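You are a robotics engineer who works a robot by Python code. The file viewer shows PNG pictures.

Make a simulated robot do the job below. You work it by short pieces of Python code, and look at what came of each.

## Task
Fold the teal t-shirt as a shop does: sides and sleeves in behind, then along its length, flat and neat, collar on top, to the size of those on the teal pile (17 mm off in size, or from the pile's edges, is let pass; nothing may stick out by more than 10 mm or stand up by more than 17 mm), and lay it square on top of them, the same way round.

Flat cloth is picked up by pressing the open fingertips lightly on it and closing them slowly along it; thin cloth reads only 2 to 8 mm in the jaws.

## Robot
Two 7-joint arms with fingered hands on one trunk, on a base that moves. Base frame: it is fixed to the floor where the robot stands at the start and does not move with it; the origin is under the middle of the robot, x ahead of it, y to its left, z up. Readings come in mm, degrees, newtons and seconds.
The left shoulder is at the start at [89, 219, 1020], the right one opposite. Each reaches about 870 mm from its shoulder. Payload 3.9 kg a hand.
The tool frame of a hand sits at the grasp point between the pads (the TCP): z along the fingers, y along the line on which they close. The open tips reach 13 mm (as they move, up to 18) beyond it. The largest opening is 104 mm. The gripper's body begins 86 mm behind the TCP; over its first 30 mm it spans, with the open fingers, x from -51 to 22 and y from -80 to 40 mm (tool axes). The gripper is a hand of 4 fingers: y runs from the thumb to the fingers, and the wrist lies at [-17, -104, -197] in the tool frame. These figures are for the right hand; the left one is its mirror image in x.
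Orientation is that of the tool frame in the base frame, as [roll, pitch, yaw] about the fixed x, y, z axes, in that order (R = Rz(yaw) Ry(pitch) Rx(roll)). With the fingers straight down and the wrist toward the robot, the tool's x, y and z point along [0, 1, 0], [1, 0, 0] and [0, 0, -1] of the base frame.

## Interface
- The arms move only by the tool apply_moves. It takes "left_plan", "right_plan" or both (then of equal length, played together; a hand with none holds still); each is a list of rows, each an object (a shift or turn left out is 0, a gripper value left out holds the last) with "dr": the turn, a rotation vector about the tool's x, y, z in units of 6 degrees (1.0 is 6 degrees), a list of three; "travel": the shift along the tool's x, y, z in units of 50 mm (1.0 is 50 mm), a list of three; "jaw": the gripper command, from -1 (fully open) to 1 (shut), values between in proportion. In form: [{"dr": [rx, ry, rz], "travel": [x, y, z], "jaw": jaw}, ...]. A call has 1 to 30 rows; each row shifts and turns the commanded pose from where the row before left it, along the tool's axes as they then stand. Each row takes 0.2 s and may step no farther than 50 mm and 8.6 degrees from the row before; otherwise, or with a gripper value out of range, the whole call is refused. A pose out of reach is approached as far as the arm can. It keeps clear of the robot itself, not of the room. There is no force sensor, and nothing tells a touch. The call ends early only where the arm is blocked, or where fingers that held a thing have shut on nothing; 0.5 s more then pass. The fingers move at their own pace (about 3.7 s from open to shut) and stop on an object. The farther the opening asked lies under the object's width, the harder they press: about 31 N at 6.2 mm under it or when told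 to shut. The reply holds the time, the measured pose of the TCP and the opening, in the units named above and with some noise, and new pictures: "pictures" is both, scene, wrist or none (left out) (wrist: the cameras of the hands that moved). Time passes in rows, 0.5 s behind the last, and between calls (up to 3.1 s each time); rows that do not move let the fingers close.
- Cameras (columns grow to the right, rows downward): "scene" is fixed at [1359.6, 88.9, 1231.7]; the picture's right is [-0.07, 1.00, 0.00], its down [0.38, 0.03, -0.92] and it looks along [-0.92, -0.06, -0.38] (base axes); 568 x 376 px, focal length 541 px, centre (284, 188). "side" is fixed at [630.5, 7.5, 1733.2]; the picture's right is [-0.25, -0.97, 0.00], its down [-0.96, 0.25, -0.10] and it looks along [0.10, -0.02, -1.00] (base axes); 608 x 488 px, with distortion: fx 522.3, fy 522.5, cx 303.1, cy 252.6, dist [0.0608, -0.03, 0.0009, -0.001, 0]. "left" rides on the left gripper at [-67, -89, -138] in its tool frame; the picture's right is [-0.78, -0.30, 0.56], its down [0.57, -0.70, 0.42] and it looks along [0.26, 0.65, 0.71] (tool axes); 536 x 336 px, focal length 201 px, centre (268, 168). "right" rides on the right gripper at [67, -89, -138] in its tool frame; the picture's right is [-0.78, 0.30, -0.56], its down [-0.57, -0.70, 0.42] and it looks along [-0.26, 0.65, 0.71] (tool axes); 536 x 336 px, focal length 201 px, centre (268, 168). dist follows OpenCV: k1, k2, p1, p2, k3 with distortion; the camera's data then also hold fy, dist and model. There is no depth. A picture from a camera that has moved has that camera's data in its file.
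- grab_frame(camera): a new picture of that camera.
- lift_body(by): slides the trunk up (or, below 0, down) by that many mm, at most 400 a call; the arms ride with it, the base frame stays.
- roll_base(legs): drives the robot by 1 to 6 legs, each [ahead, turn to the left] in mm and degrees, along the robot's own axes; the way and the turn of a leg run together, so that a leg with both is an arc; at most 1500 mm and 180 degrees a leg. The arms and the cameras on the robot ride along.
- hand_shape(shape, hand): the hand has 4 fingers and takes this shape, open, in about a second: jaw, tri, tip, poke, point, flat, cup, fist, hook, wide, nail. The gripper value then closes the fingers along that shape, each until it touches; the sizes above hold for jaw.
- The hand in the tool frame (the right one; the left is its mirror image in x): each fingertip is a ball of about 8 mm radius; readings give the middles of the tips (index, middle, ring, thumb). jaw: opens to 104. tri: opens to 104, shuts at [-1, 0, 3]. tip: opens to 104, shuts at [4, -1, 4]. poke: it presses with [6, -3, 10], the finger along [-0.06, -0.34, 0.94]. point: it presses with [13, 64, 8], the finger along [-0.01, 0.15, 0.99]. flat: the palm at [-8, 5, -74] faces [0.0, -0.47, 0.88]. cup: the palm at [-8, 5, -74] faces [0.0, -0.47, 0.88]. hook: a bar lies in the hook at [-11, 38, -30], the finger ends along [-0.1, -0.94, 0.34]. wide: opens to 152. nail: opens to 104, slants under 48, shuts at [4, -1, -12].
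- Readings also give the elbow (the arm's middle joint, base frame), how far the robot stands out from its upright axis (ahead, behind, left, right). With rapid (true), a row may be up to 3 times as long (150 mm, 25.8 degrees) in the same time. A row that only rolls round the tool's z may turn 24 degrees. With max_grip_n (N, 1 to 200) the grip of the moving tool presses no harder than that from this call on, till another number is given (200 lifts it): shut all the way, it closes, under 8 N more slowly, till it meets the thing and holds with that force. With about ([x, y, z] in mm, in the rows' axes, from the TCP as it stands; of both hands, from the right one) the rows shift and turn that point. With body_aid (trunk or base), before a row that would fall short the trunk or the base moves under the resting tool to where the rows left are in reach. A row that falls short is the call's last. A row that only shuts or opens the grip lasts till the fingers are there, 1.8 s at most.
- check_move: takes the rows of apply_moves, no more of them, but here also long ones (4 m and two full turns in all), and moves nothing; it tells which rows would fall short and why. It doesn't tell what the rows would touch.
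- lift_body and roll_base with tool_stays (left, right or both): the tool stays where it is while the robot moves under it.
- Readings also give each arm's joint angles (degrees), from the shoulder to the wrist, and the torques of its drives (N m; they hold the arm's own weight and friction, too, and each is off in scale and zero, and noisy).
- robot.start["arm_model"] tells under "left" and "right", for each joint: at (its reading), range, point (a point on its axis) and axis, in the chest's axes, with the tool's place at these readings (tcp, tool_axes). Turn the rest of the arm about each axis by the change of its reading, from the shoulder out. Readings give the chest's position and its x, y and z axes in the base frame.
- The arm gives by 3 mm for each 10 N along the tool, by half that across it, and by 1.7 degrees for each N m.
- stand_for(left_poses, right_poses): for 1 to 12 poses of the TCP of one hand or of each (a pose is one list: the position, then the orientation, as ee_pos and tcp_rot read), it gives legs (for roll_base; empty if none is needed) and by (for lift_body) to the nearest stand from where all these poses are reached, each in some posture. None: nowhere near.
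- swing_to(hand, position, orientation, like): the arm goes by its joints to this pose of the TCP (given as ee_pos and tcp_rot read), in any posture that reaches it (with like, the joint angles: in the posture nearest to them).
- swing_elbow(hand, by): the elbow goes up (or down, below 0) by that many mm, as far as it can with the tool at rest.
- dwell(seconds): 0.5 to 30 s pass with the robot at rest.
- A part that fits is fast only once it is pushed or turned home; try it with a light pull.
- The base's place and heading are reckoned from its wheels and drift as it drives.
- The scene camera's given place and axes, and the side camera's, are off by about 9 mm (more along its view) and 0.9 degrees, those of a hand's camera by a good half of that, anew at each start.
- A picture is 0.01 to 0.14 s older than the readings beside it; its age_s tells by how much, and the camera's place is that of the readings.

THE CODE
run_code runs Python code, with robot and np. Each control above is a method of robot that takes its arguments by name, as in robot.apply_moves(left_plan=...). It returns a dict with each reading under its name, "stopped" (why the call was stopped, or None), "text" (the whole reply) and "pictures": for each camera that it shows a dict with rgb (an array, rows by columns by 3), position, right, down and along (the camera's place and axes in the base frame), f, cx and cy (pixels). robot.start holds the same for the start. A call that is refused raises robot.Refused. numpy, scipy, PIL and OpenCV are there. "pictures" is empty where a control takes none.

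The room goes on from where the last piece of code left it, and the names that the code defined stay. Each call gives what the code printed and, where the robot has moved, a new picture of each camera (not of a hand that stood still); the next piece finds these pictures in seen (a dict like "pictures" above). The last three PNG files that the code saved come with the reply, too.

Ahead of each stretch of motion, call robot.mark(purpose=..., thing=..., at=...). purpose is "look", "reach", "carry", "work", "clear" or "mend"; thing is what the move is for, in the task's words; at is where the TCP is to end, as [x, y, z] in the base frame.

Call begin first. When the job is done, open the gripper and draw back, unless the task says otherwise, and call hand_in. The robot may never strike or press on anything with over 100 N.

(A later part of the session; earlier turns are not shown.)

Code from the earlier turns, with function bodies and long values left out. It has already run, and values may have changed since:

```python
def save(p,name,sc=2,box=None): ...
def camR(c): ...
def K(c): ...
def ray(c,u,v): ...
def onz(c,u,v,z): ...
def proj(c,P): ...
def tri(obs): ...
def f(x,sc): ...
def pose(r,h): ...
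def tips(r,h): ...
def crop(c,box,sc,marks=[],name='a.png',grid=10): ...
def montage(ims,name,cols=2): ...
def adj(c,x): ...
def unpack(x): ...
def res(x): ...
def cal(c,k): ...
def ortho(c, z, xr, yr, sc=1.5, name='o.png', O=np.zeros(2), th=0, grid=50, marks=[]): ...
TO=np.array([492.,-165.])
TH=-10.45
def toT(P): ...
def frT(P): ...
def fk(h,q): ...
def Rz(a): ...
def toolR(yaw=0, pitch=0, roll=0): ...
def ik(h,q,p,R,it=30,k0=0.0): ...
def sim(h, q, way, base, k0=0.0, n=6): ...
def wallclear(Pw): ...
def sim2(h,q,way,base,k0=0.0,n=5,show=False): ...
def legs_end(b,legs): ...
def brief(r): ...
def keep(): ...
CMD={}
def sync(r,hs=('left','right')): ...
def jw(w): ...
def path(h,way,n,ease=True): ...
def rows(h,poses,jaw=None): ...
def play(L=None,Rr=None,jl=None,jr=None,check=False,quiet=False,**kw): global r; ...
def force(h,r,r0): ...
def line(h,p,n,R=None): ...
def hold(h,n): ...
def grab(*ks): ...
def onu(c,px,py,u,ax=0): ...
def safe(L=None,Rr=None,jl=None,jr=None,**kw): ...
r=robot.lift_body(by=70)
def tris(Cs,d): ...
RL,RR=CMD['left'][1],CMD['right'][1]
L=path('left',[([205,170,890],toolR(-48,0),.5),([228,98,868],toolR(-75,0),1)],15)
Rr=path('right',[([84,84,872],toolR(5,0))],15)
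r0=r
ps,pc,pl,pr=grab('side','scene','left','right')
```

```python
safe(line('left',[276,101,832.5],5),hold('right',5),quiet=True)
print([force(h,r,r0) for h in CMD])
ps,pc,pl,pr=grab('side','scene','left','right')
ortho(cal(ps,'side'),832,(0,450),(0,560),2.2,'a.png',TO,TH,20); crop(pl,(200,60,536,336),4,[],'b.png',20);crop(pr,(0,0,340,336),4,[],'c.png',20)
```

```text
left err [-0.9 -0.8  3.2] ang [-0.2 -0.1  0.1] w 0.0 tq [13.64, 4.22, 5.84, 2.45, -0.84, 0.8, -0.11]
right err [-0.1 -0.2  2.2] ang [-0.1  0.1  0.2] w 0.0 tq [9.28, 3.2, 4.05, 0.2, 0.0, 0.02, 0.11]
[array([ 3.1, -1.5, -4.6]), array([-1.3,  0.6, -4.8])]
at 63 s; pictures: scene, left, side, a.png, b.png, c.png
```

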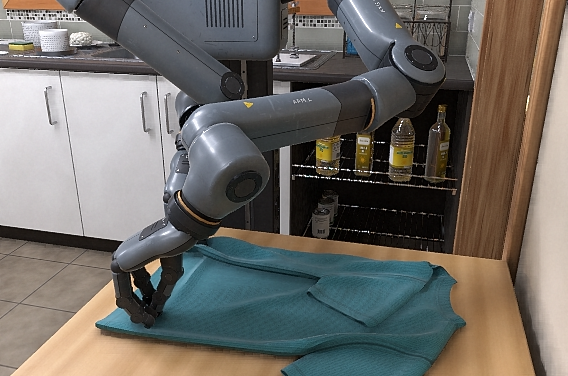

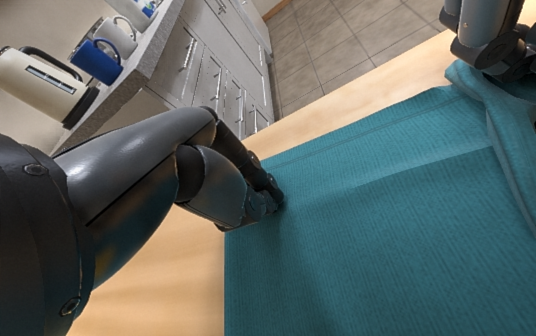

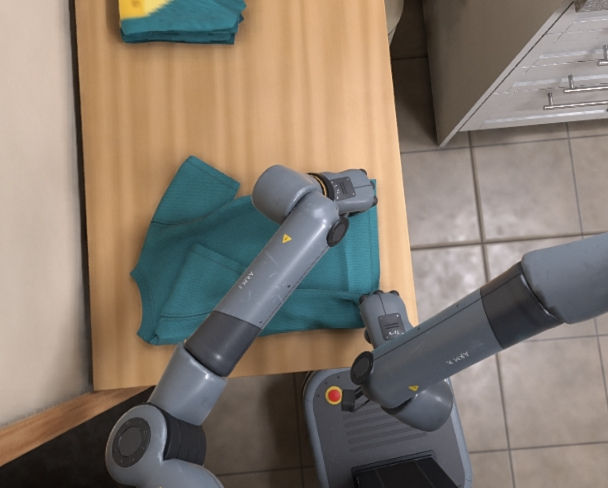

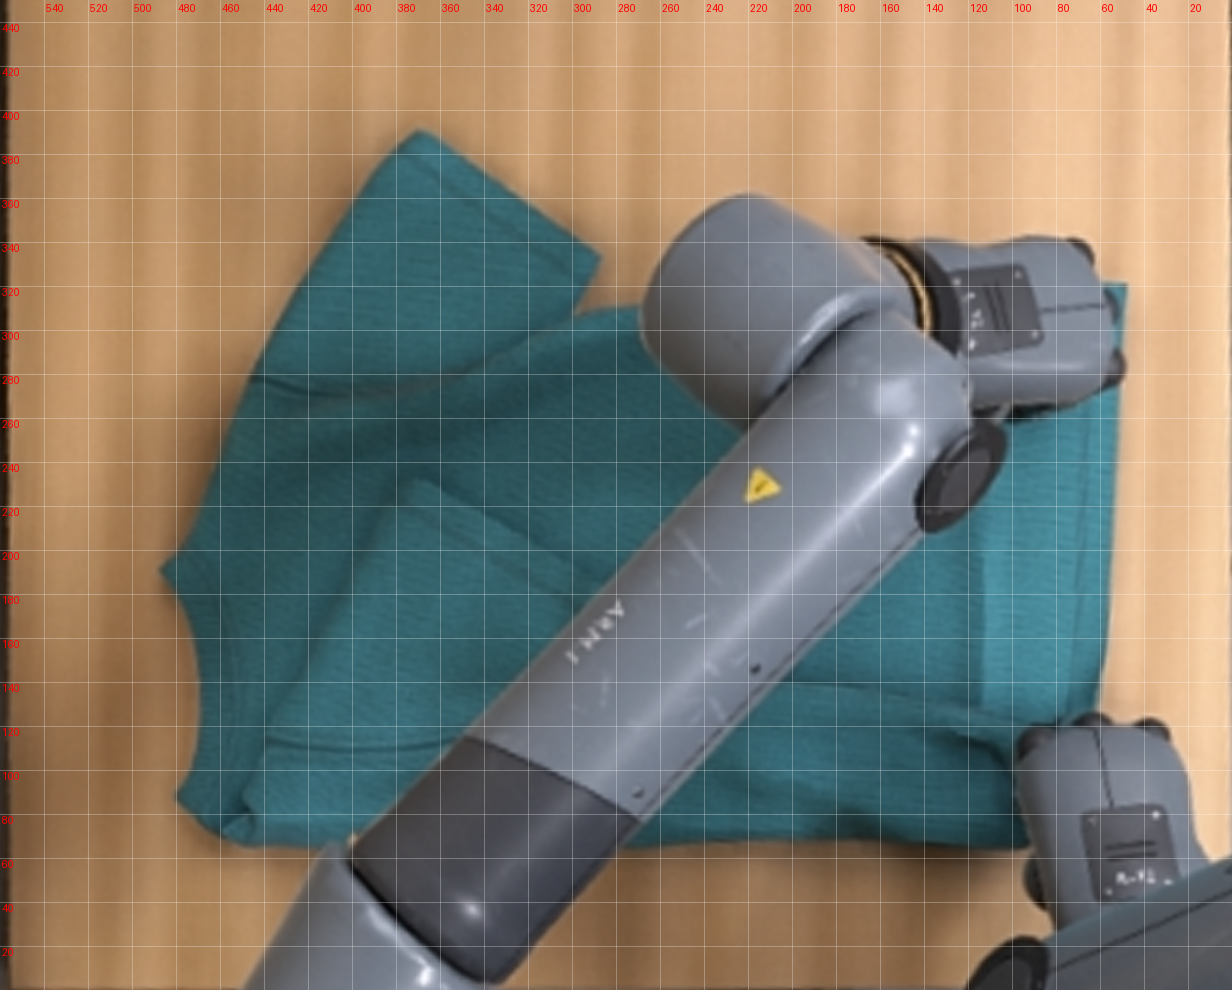

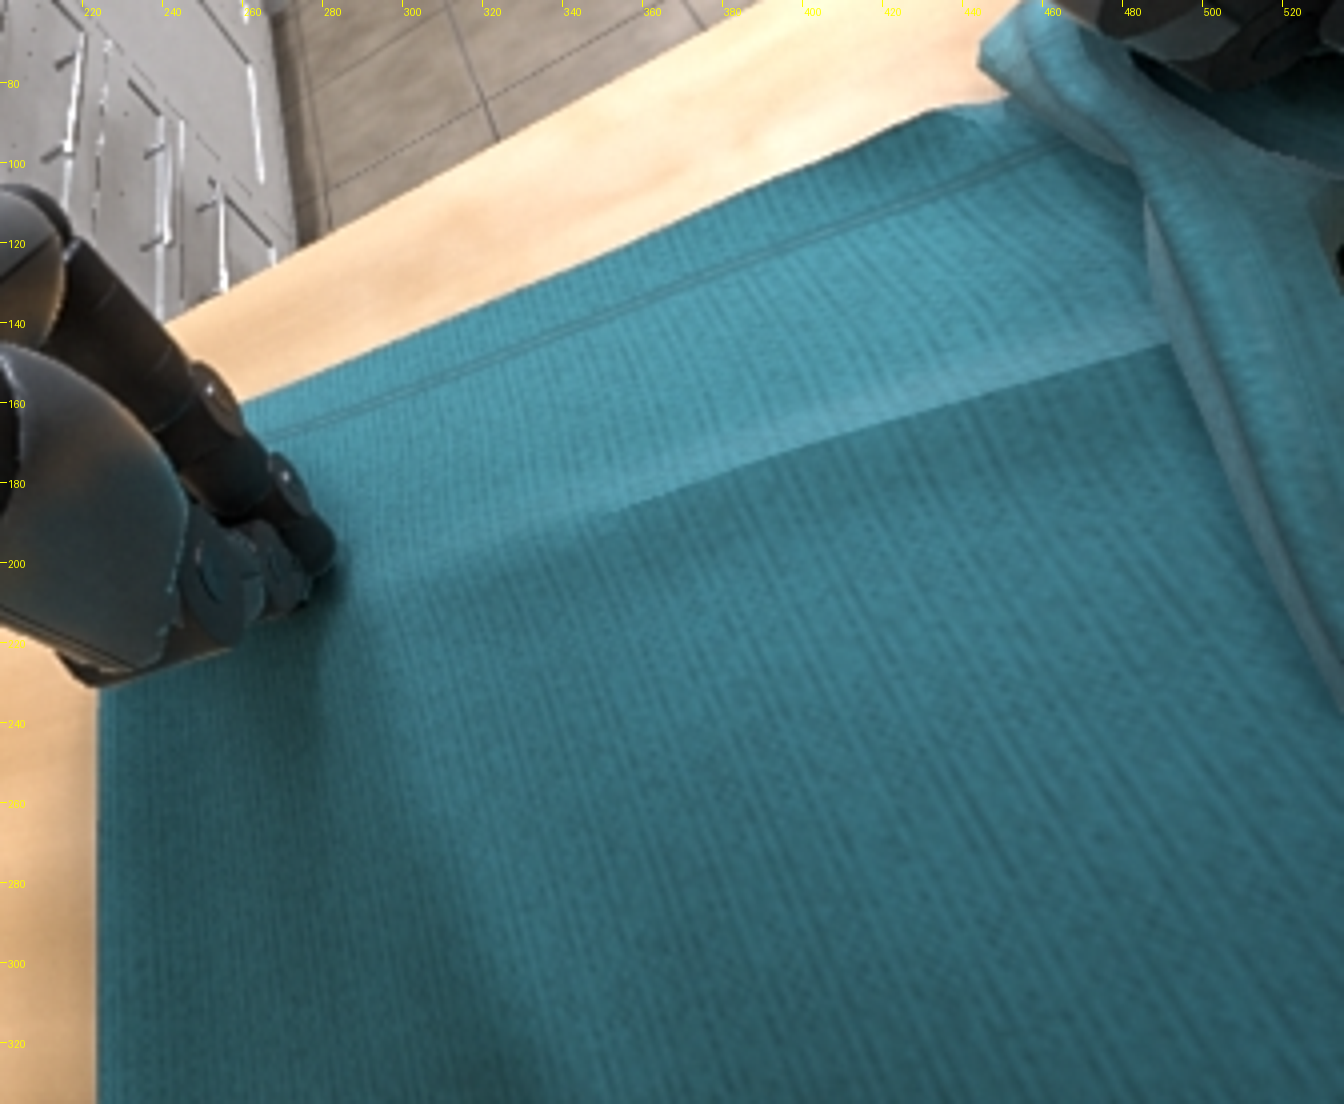

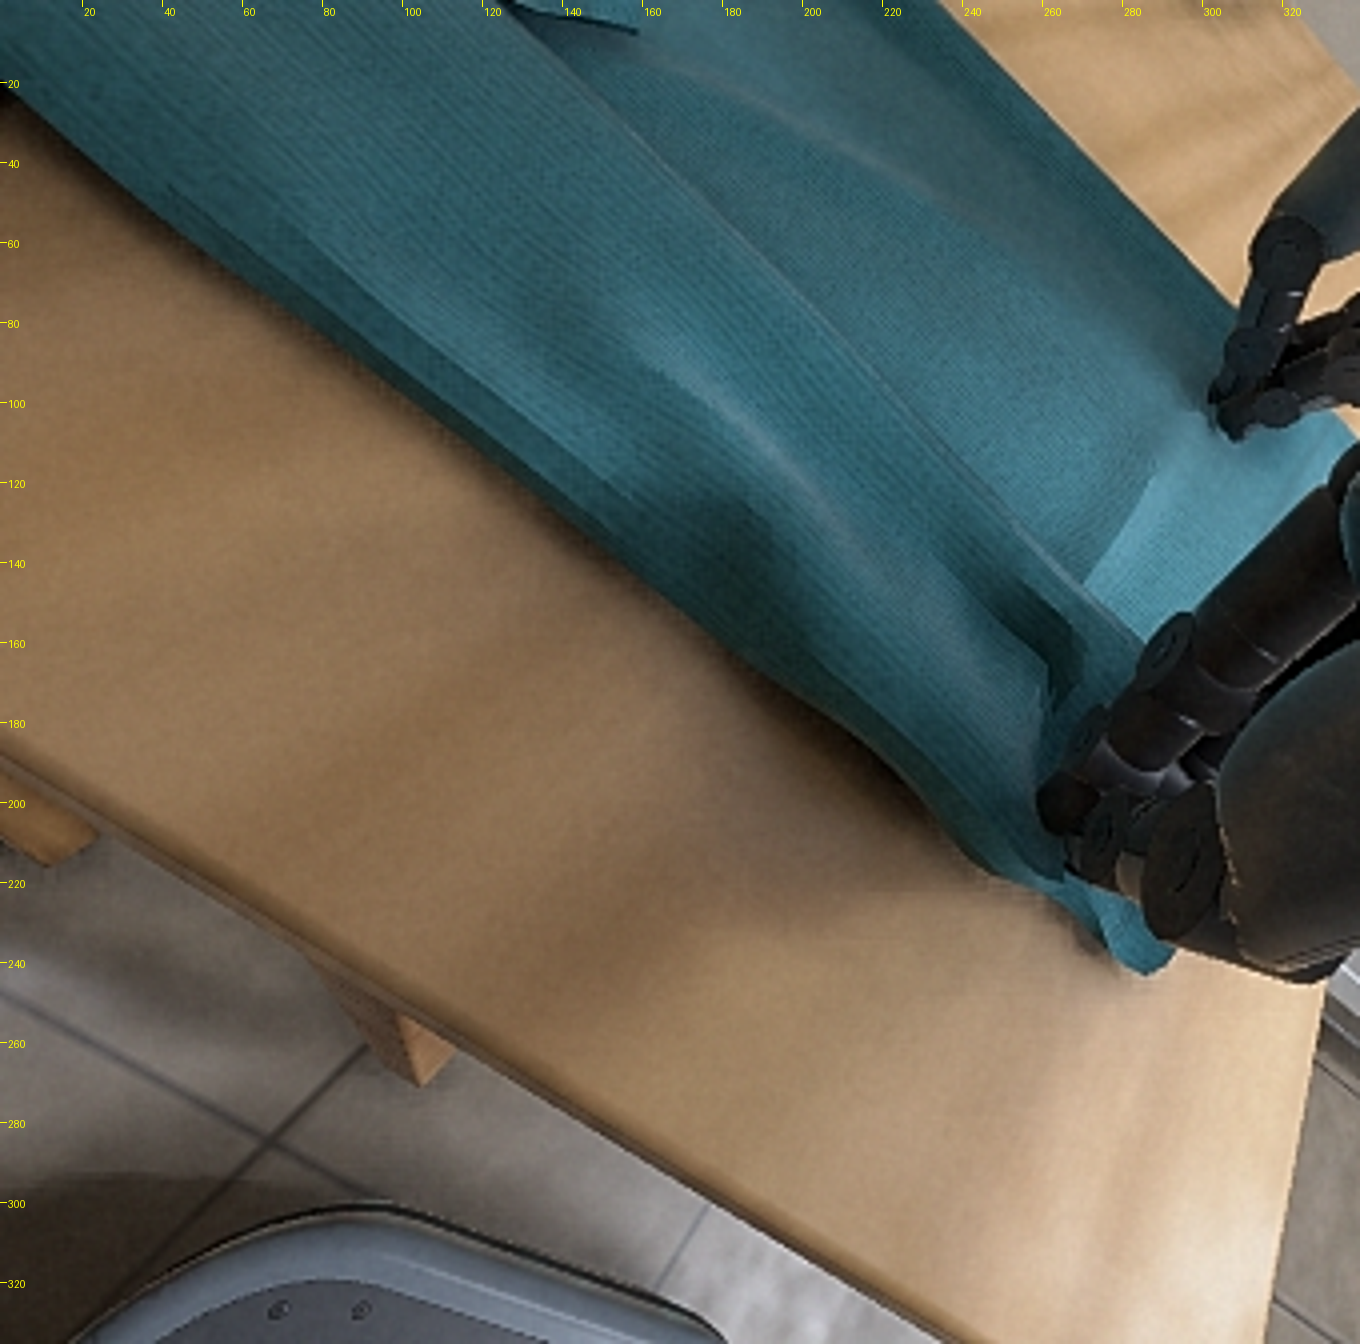

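```python
L=path('left',[([268,101,842],toolR(-75,0),.2),([280,170,900],toolR(-55,0),.55),([330,400,935],toolR(-8,0),1)],16)
Rr=path('right',[([85,84,837],toolR(5,0),.2),([88,78,880],toolR(5,0),.5),([140,5,925],toolR(10,0),1)],16)
safe(L,Rr,[1.0]*4+[jw(50)]*12,[1.0]*7+[jw(50)]*9)
ps,pc,pl,pr=grab('side','scene','left','right')
ortho(cal(ps,'side'),832,(0,450),(0,560),2.2,'a.png',TO,TH,20); crop(pc,(90,220,480,376),4.5,[],'b.png',10);crop(pr,(0,0,340,336),4,[],'c.png',20)
```

```text
t 66.2 stopped None
left T [330.  399.9 935. ] rot [-179.9, 0.3, 71.7] w 49.7 elbow [-120.9  468.7 1130. ] q [27.4, 60.8, -30.6, 95.7, 56.8, -54.7, 15.5]
right T [139.9   5.1 925.9] rot [179.8, -0.1, 89.5] w 47.9 elbow [ 114.7 -242.1 1382. ] q [110.6, 40.8, -116.5, 126.6, -131.2, 60.7, -57.4]
base T [-267.6  -10.4] 7.049999999999999 chest [227.2, -125.4, 1247.8]
left err [ 0.  -0.1 -0. ] ang [ 0.1 -0.3 -0.1] w 49.7 tq [13.58, 9.91, 8.46, 3.36, -0.94, 0.88, 0.02]
right err [-0.1  0.1  0.9] ang [-0.2  0.1  0.1] w 47.9 tq [10.99, 3.39, 4.47, -1.58, -0.29, 0.44, 0.17]
at 66 s; pictures: scene, right, left, side, a.png, b.png, c.png
```

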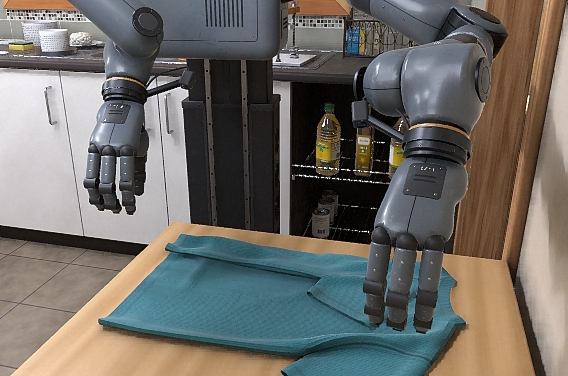

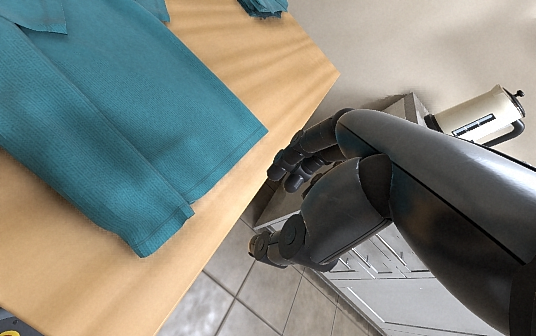

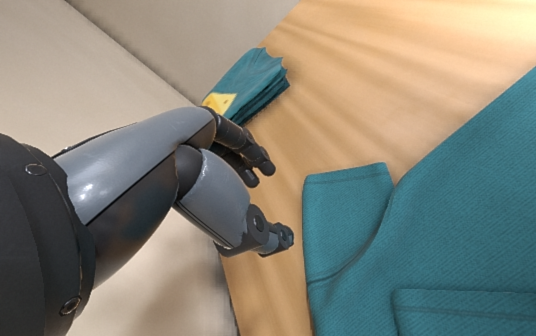

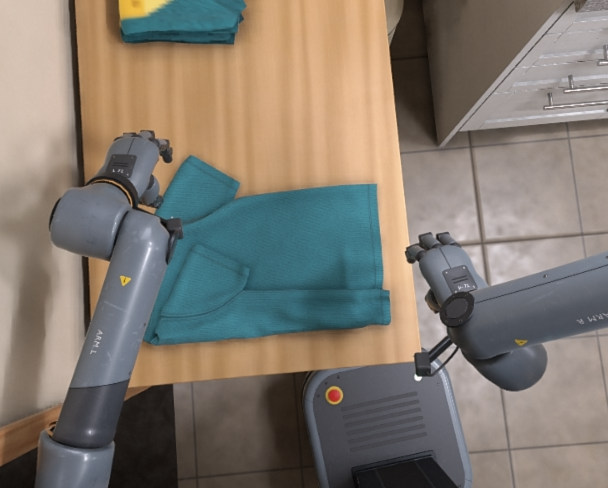

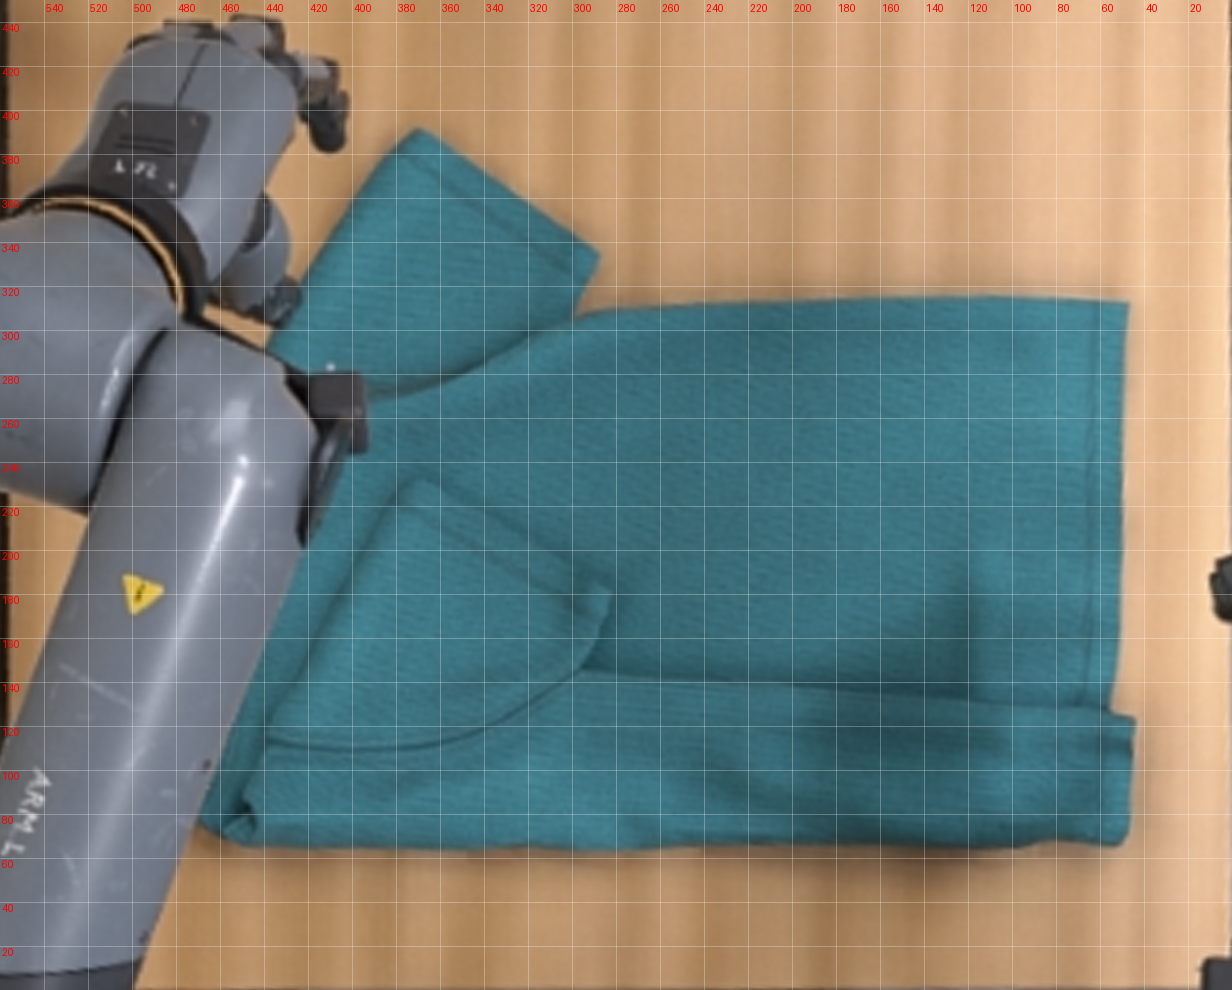

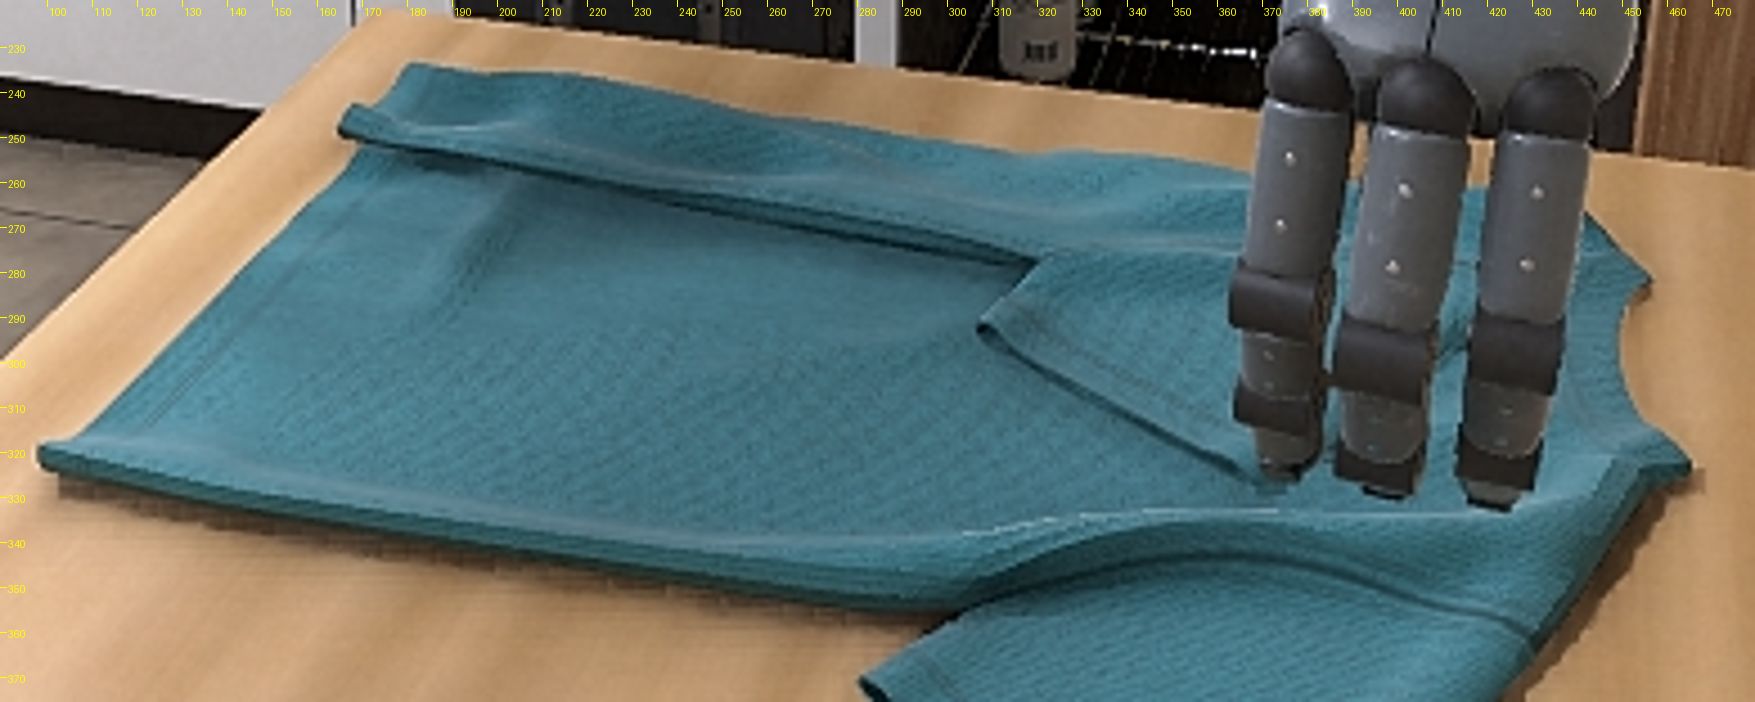

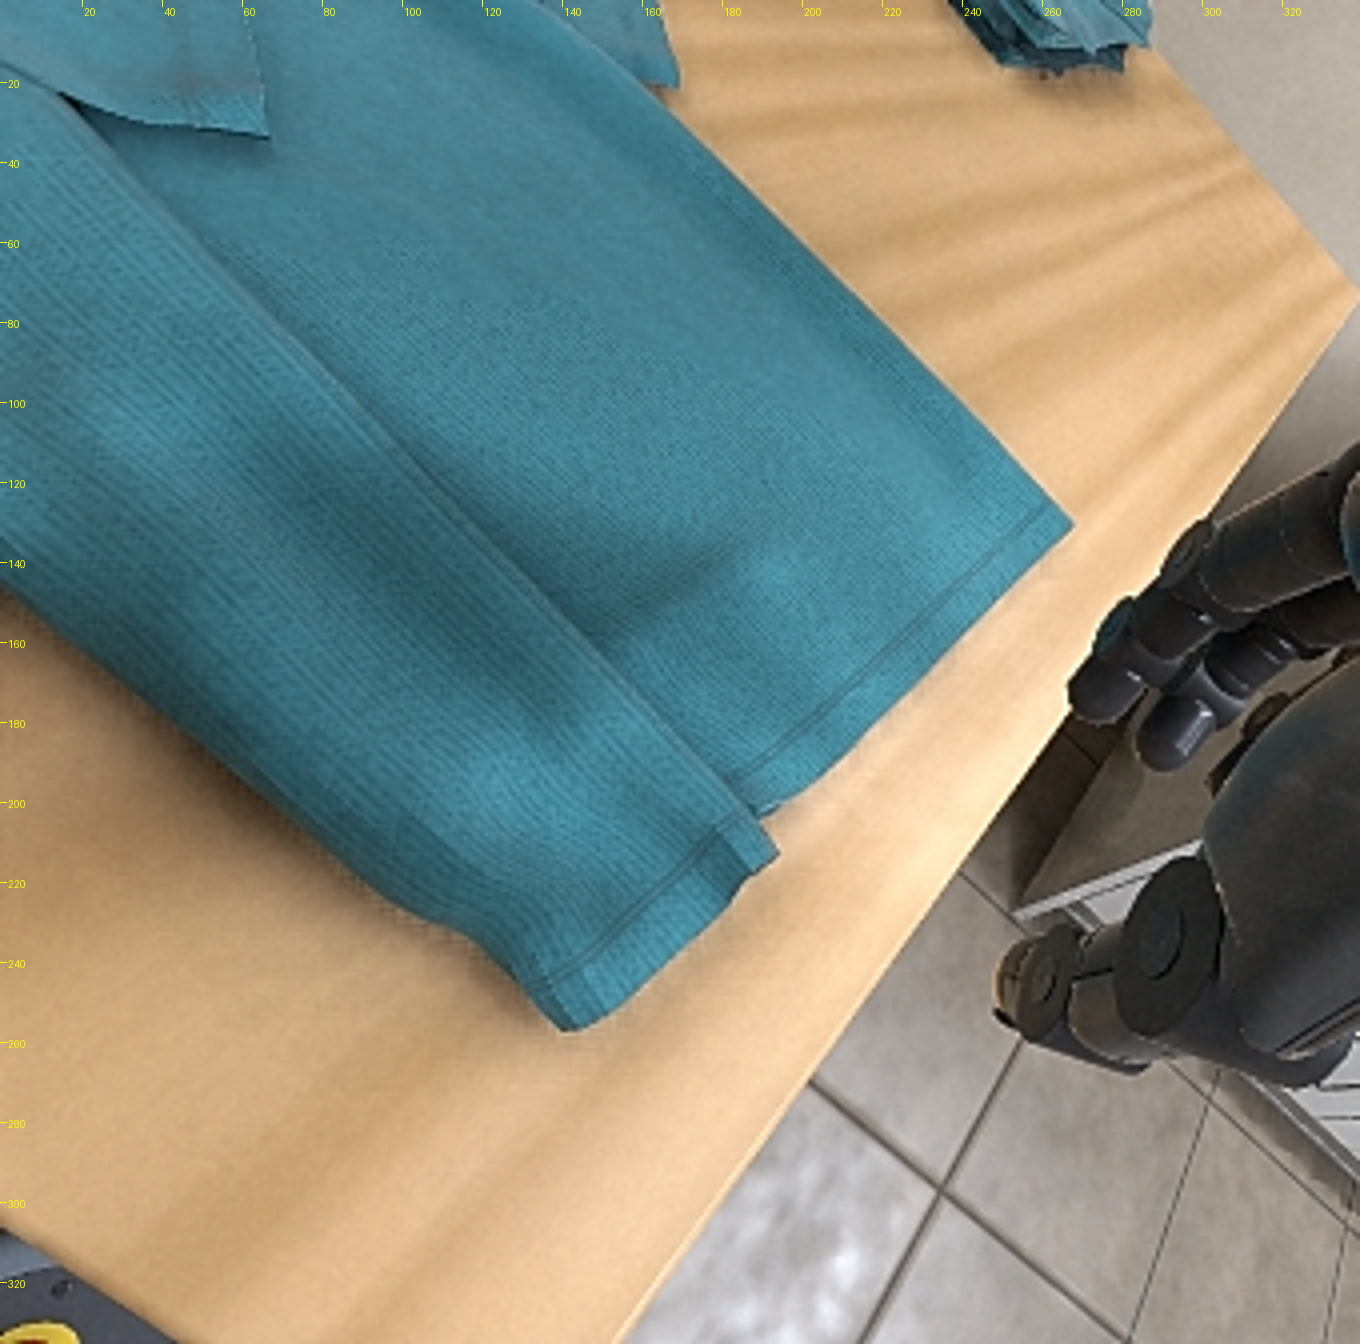

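```python
robot.mark(purpose='reach',thing='teal t-shirt: far sleeve tip and far hem corner',at=frT([371,364,836]).tolist())
L=path('left',[([371,364,862],toolR(-6,0))],9)
Rr=path('right',[([270,55,895],toolR(3,0)),([307,68,862],toolR(0,0))],9)
safe(L,Rr,jw(40),jw(25))
pl,pr=grab('left','right'); cl,cr=cal(pl,'left'),cal(pr,'right')
TL=toT(tips(r,'left')); TR=toT(tips(r,'right')); print(TL,TR)
montage([ortho(cl,829,(260,460),(260,460),4,None,TO,TH,20,marks=list(TL)),ortho(cr,833,(200,400),(0,200),4,None,TO,TH,20,marks=list(TR))],'a.png')
montage([crop(pl,(220,120,420,300),4,[],None),crop(pr,(150,120,350,300),4,[],None)],'b.png')
```

```text
t 68.6 stopped None
left T [370.9 362.8 861.9] rot [-179.8, 0.3, 73.3] w 40.3 elbow [ -78.4  424.8 1093. ] q [32.6, 47.6, -38.1, 81.3, 47.1, -49.4, 17.6]
right T [306.7  67.6 862.1] rot [179.9, 0.0, 79.6] w 23.8 elbow [ 136.1 -186.2 1297.2] q [97.2, 25.7, -115.1, 81.0, -118.9, 49.9, -77.0]
base T [-267.6  -10.4] 7.049999999999999 chest [227.0, -125.3, 1247.8]
left err [-0.1 -1.2 -0.1] ang [ 0.2 -0.3  0.3] w 40.3 tq [14.56, 9.2, 7.76, 4.28, -0.92, 0.93, 0.05]
right err [-0.3 -0.4  0.1] ang [-0.1  0.  -0. ] w 23.8 tq [15.58, 5.47, 4.74, -2.89, -0.45, 0.2, 0.19]
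[[397.8 350.8 857. ]
 [399.5 370.6 857.9]
 [402.  391.6 861.1]
 [342.6 366.4 859. ]] [[328.2  76.5 857.9]
 [327.4  56.6 858.3]
 [327.7  37.1 862.2]
 [285.9  67.3 858.5]]
at 69 s; pictures: scene, right, left, side, a.png, b.png
```

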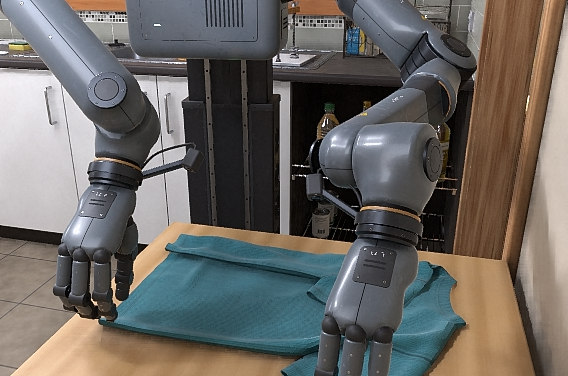

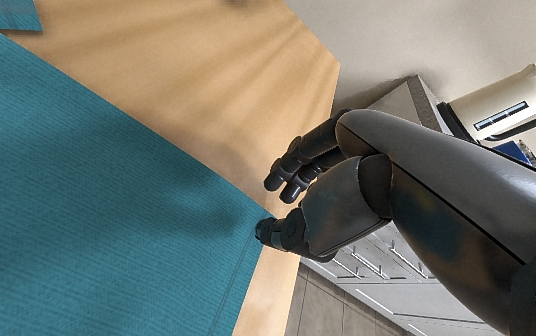

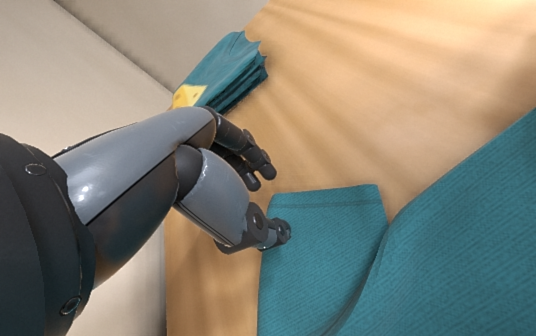

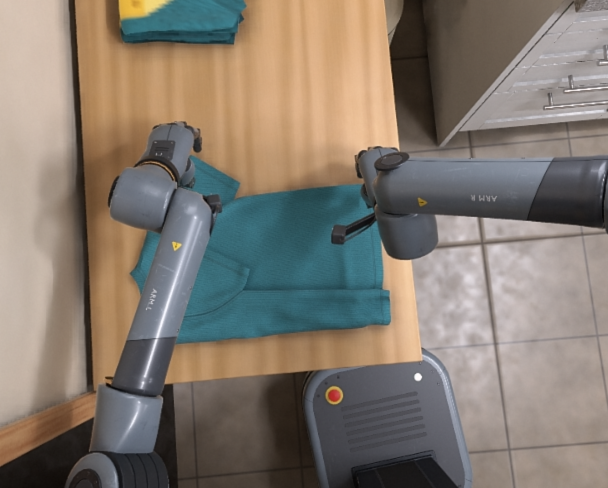

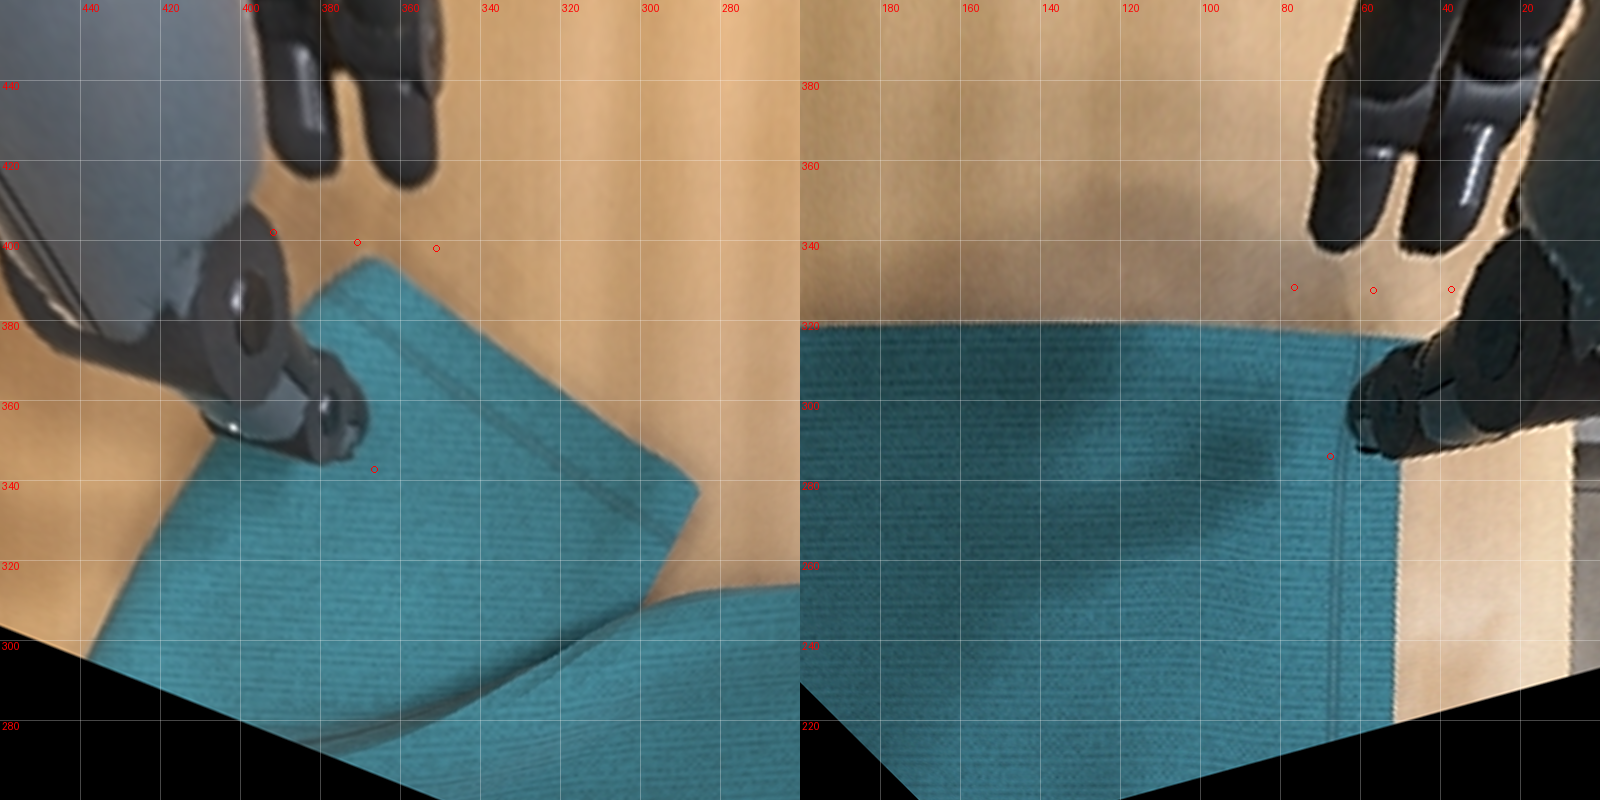

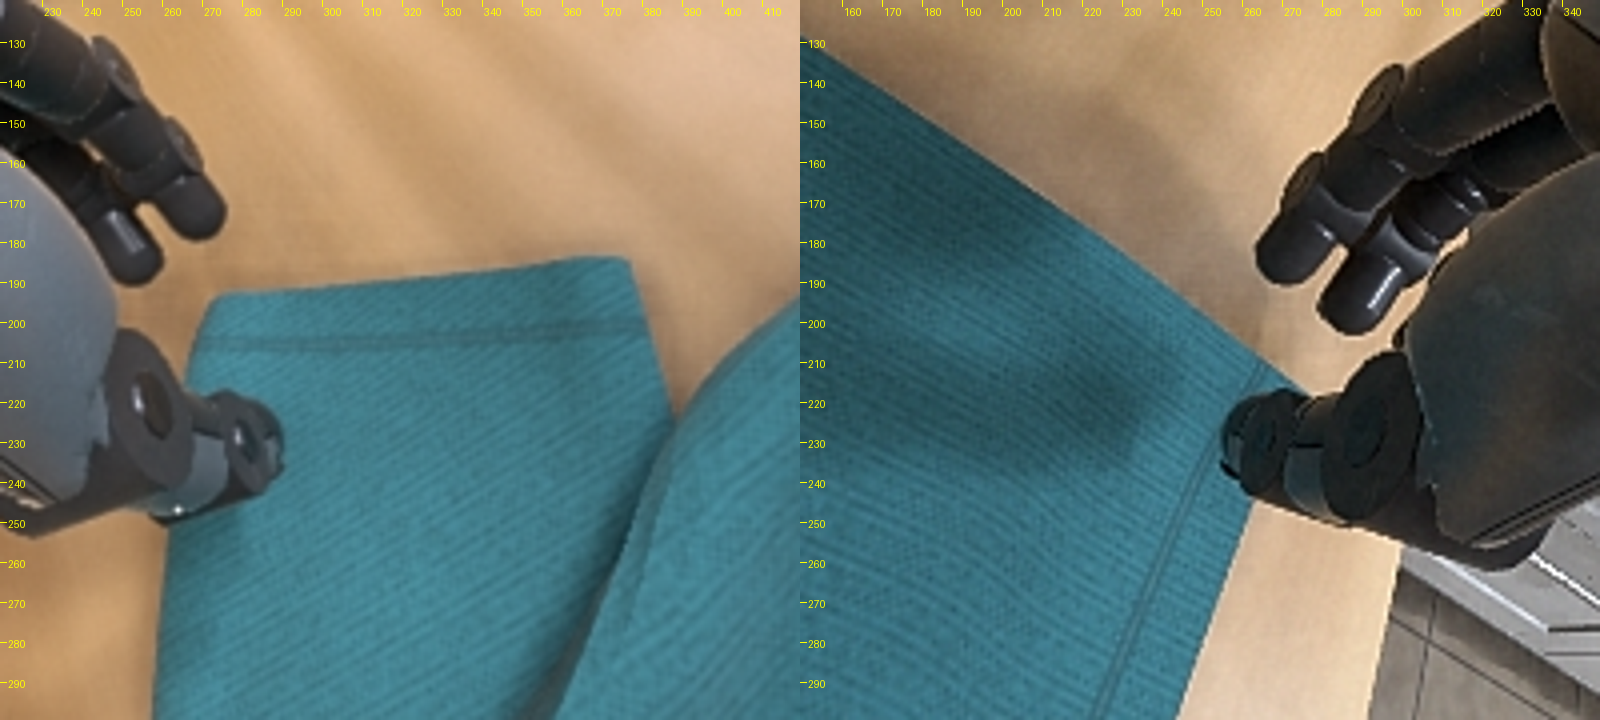

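```python
r0=r
RL,RR=toolR(-6,-1.5),toolR(0,-2)
safe(line('left',[377,365,833.5],4,RL),line('right',[309,72,834],4,RR),quiet=True)
print([force(h,r,r0) for h in CMD])
n=4
L=[(np.array([377-13*k/n,365+1.3*k/n,833.5]),RL) for k in range(1,n+1)]
Rr=[(np.array([309-6*k/n,72,834.]),RR) for k in range(1,n+1)]
safe(L,Rr,[jw(40-26*k/n) for k in range(1,n+1)],[jw(w) for w in (25,19,19,13)],quiet=True)
pl,pr=grab('left','right')
montage([crop(pl,(220,120,420,300),4.5,[],None),crop(pr,(150,120,350,300),4.5,[],None)],'a.png')
```

```text
left err [-0.1 -0.9  2.2] ang [-0.4  0.   0.2] w 40.3 tq [13.68, 7.74, 6.02, 4.02, -0.56, 0.58, 0.08]
right err [ 0.1 -0.2  3. ] ang [-0.2 -0.  -0. ] w 24.5 tq [14.07, 4.33, 4.26, -2.04, -0.19, -0.06, 0.16]
[array([-0.3, -1.4, -2.7]), array([-0.6,  1. , -3.1])]
left err [-0.3 -0.6  1.4] ang [-0.1 -0.2  0.3] w 13.0 tq [13.48, 8.73, 6.74, 3.58, -0.63, 0.48, -0.08]
right err [0.1 0.1 1.2] ang [-0.3 -0.  -0. ] w 12.2 tq [14.42, 4.94, 4.27, -2.56, -0.16, 0.24, 0.08]
at 71 s; pictures: scene, right, left, side, a.png
```

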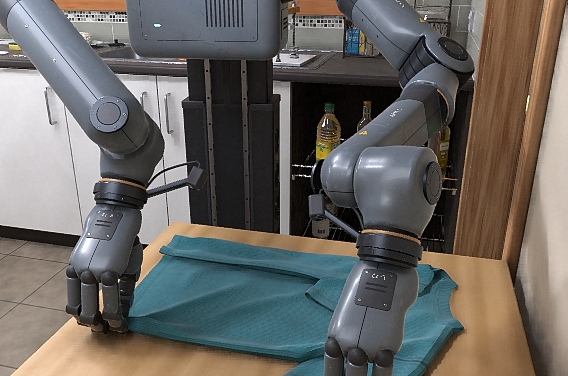

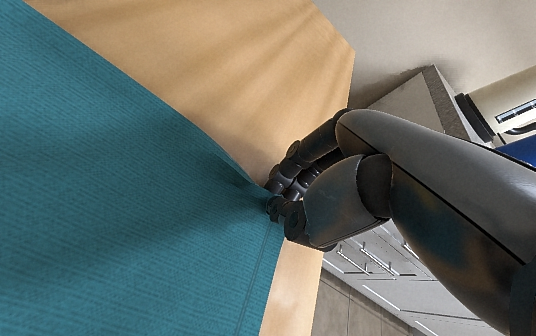

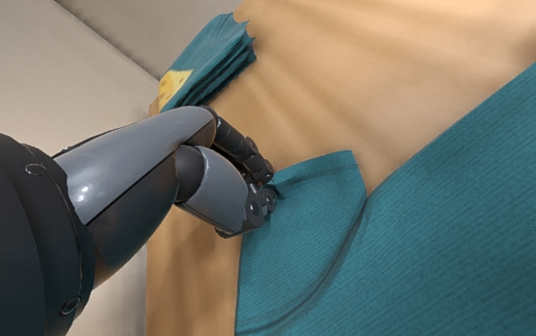

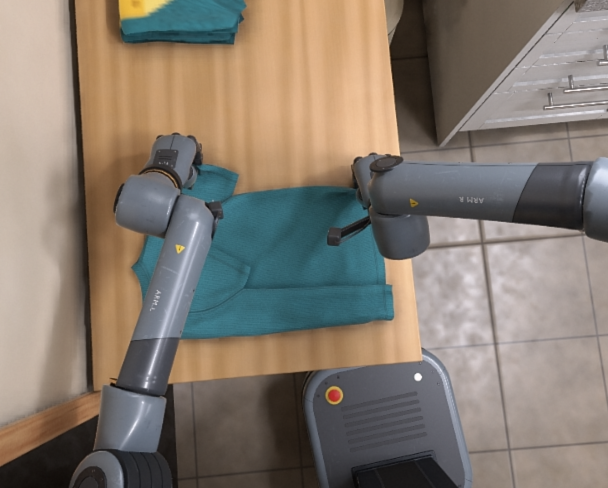

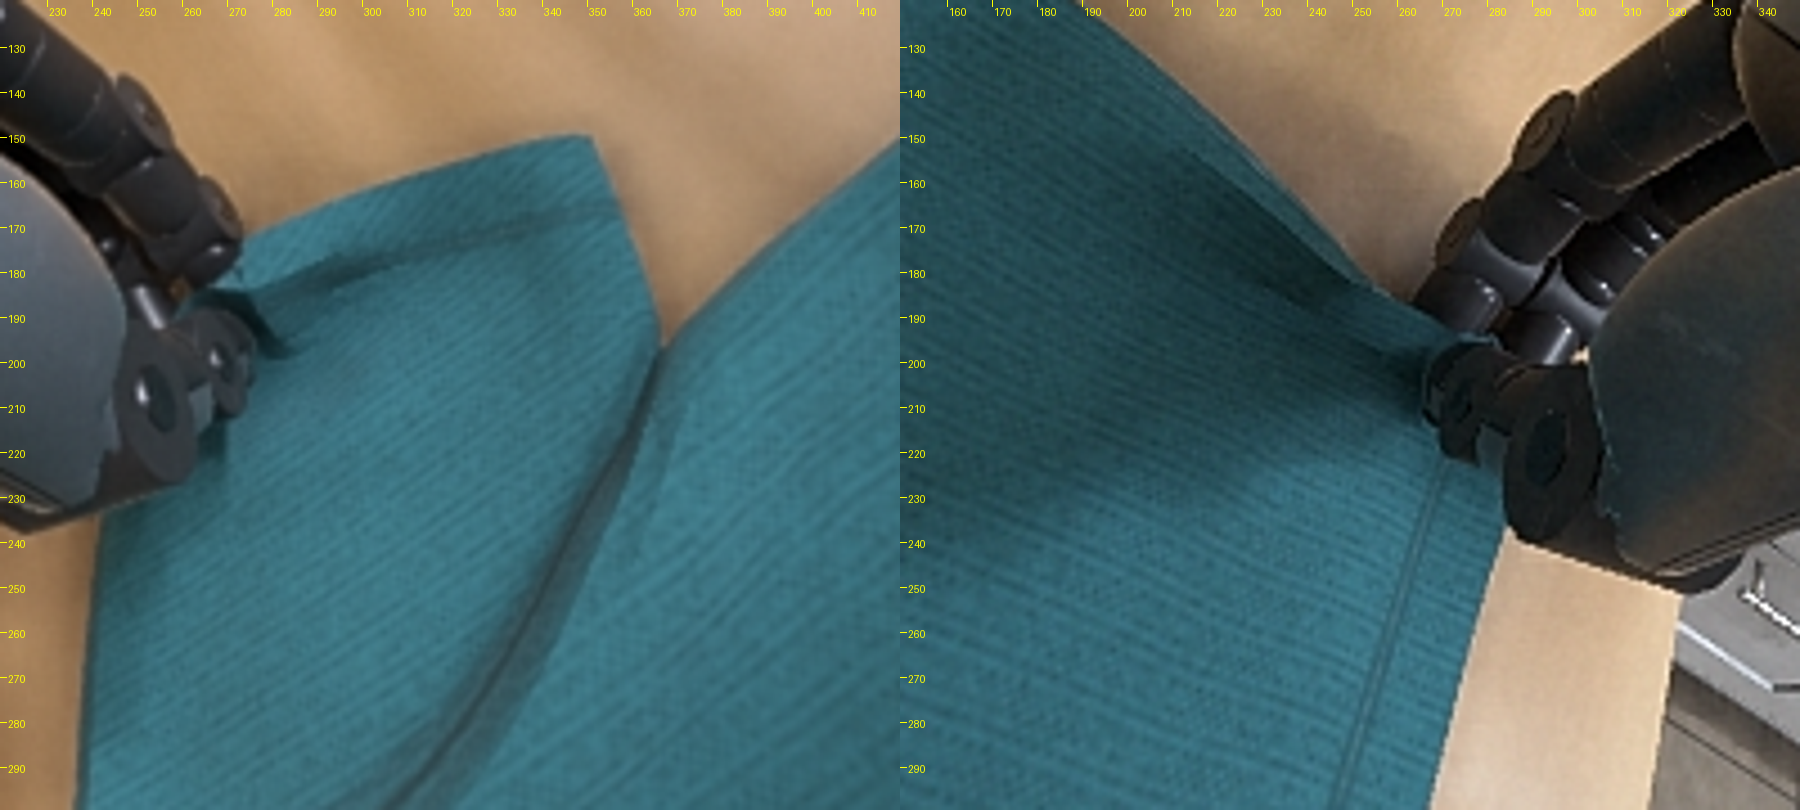

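```python
safe(hold('left',2),hold('right',2),[jw(6),1.0],[jw(6),1.0],quiet=True)
robot.mark(purpose='work',thing='teal t-shirt: fold the second side and sleeve in',at=frT([155,365,852]).tolist())
L=path('left',[([362,366,850],toolR(-6,0)),([350,366,882],toolR(-4,6))],6)
Rr=path('right',[([302,72,846],toolR(0,0)),([293,72,862],toolR(0,6))],6)
safe(L,Rr,quiet=True)
ps,pc,pl,pr=grab('side','scene','left','right')
montage([crop(pl,(220,120,420,300),4.5,[],None),crop(pr,(150,120,350,300),4.5,[],None)],'a.png')
ortho(cal(ps,'side'),832,(0,450),(0,560),2.2,'b.png',TO,TH,20)
```

```text
left err [-0.1 -0.6  2.2] ang [-0.2 -0.2  0.3] w 6.5 tq [12.89, 8.01, 5.87, 2.75, -0.65, 0.38, -0.06]
right err [-0.  -0.2  2. ] ang [-0.3  0.1 -0.1] w 5.8 tq [13.93, 4.96, 3.85, -2.3, -0.22, 0.2, 0.13]
left err [ 0.2  0.3 -0.3] ang [ 0.   0.1 -0. ] w 4.7 tq [13.06, 8.6, 8.15, 4.08, -1.02, 1.03, -0.03]
right err [0.8 0.1 0.7] ang [-0.1  0.1 -0. ] w 1.4 tq [14.71, 4.72, 4.69, -2.87, -0.54, 0.41, 0.18]
at 74 s; pictures: scene, right, left, side, a.png, b.png
```

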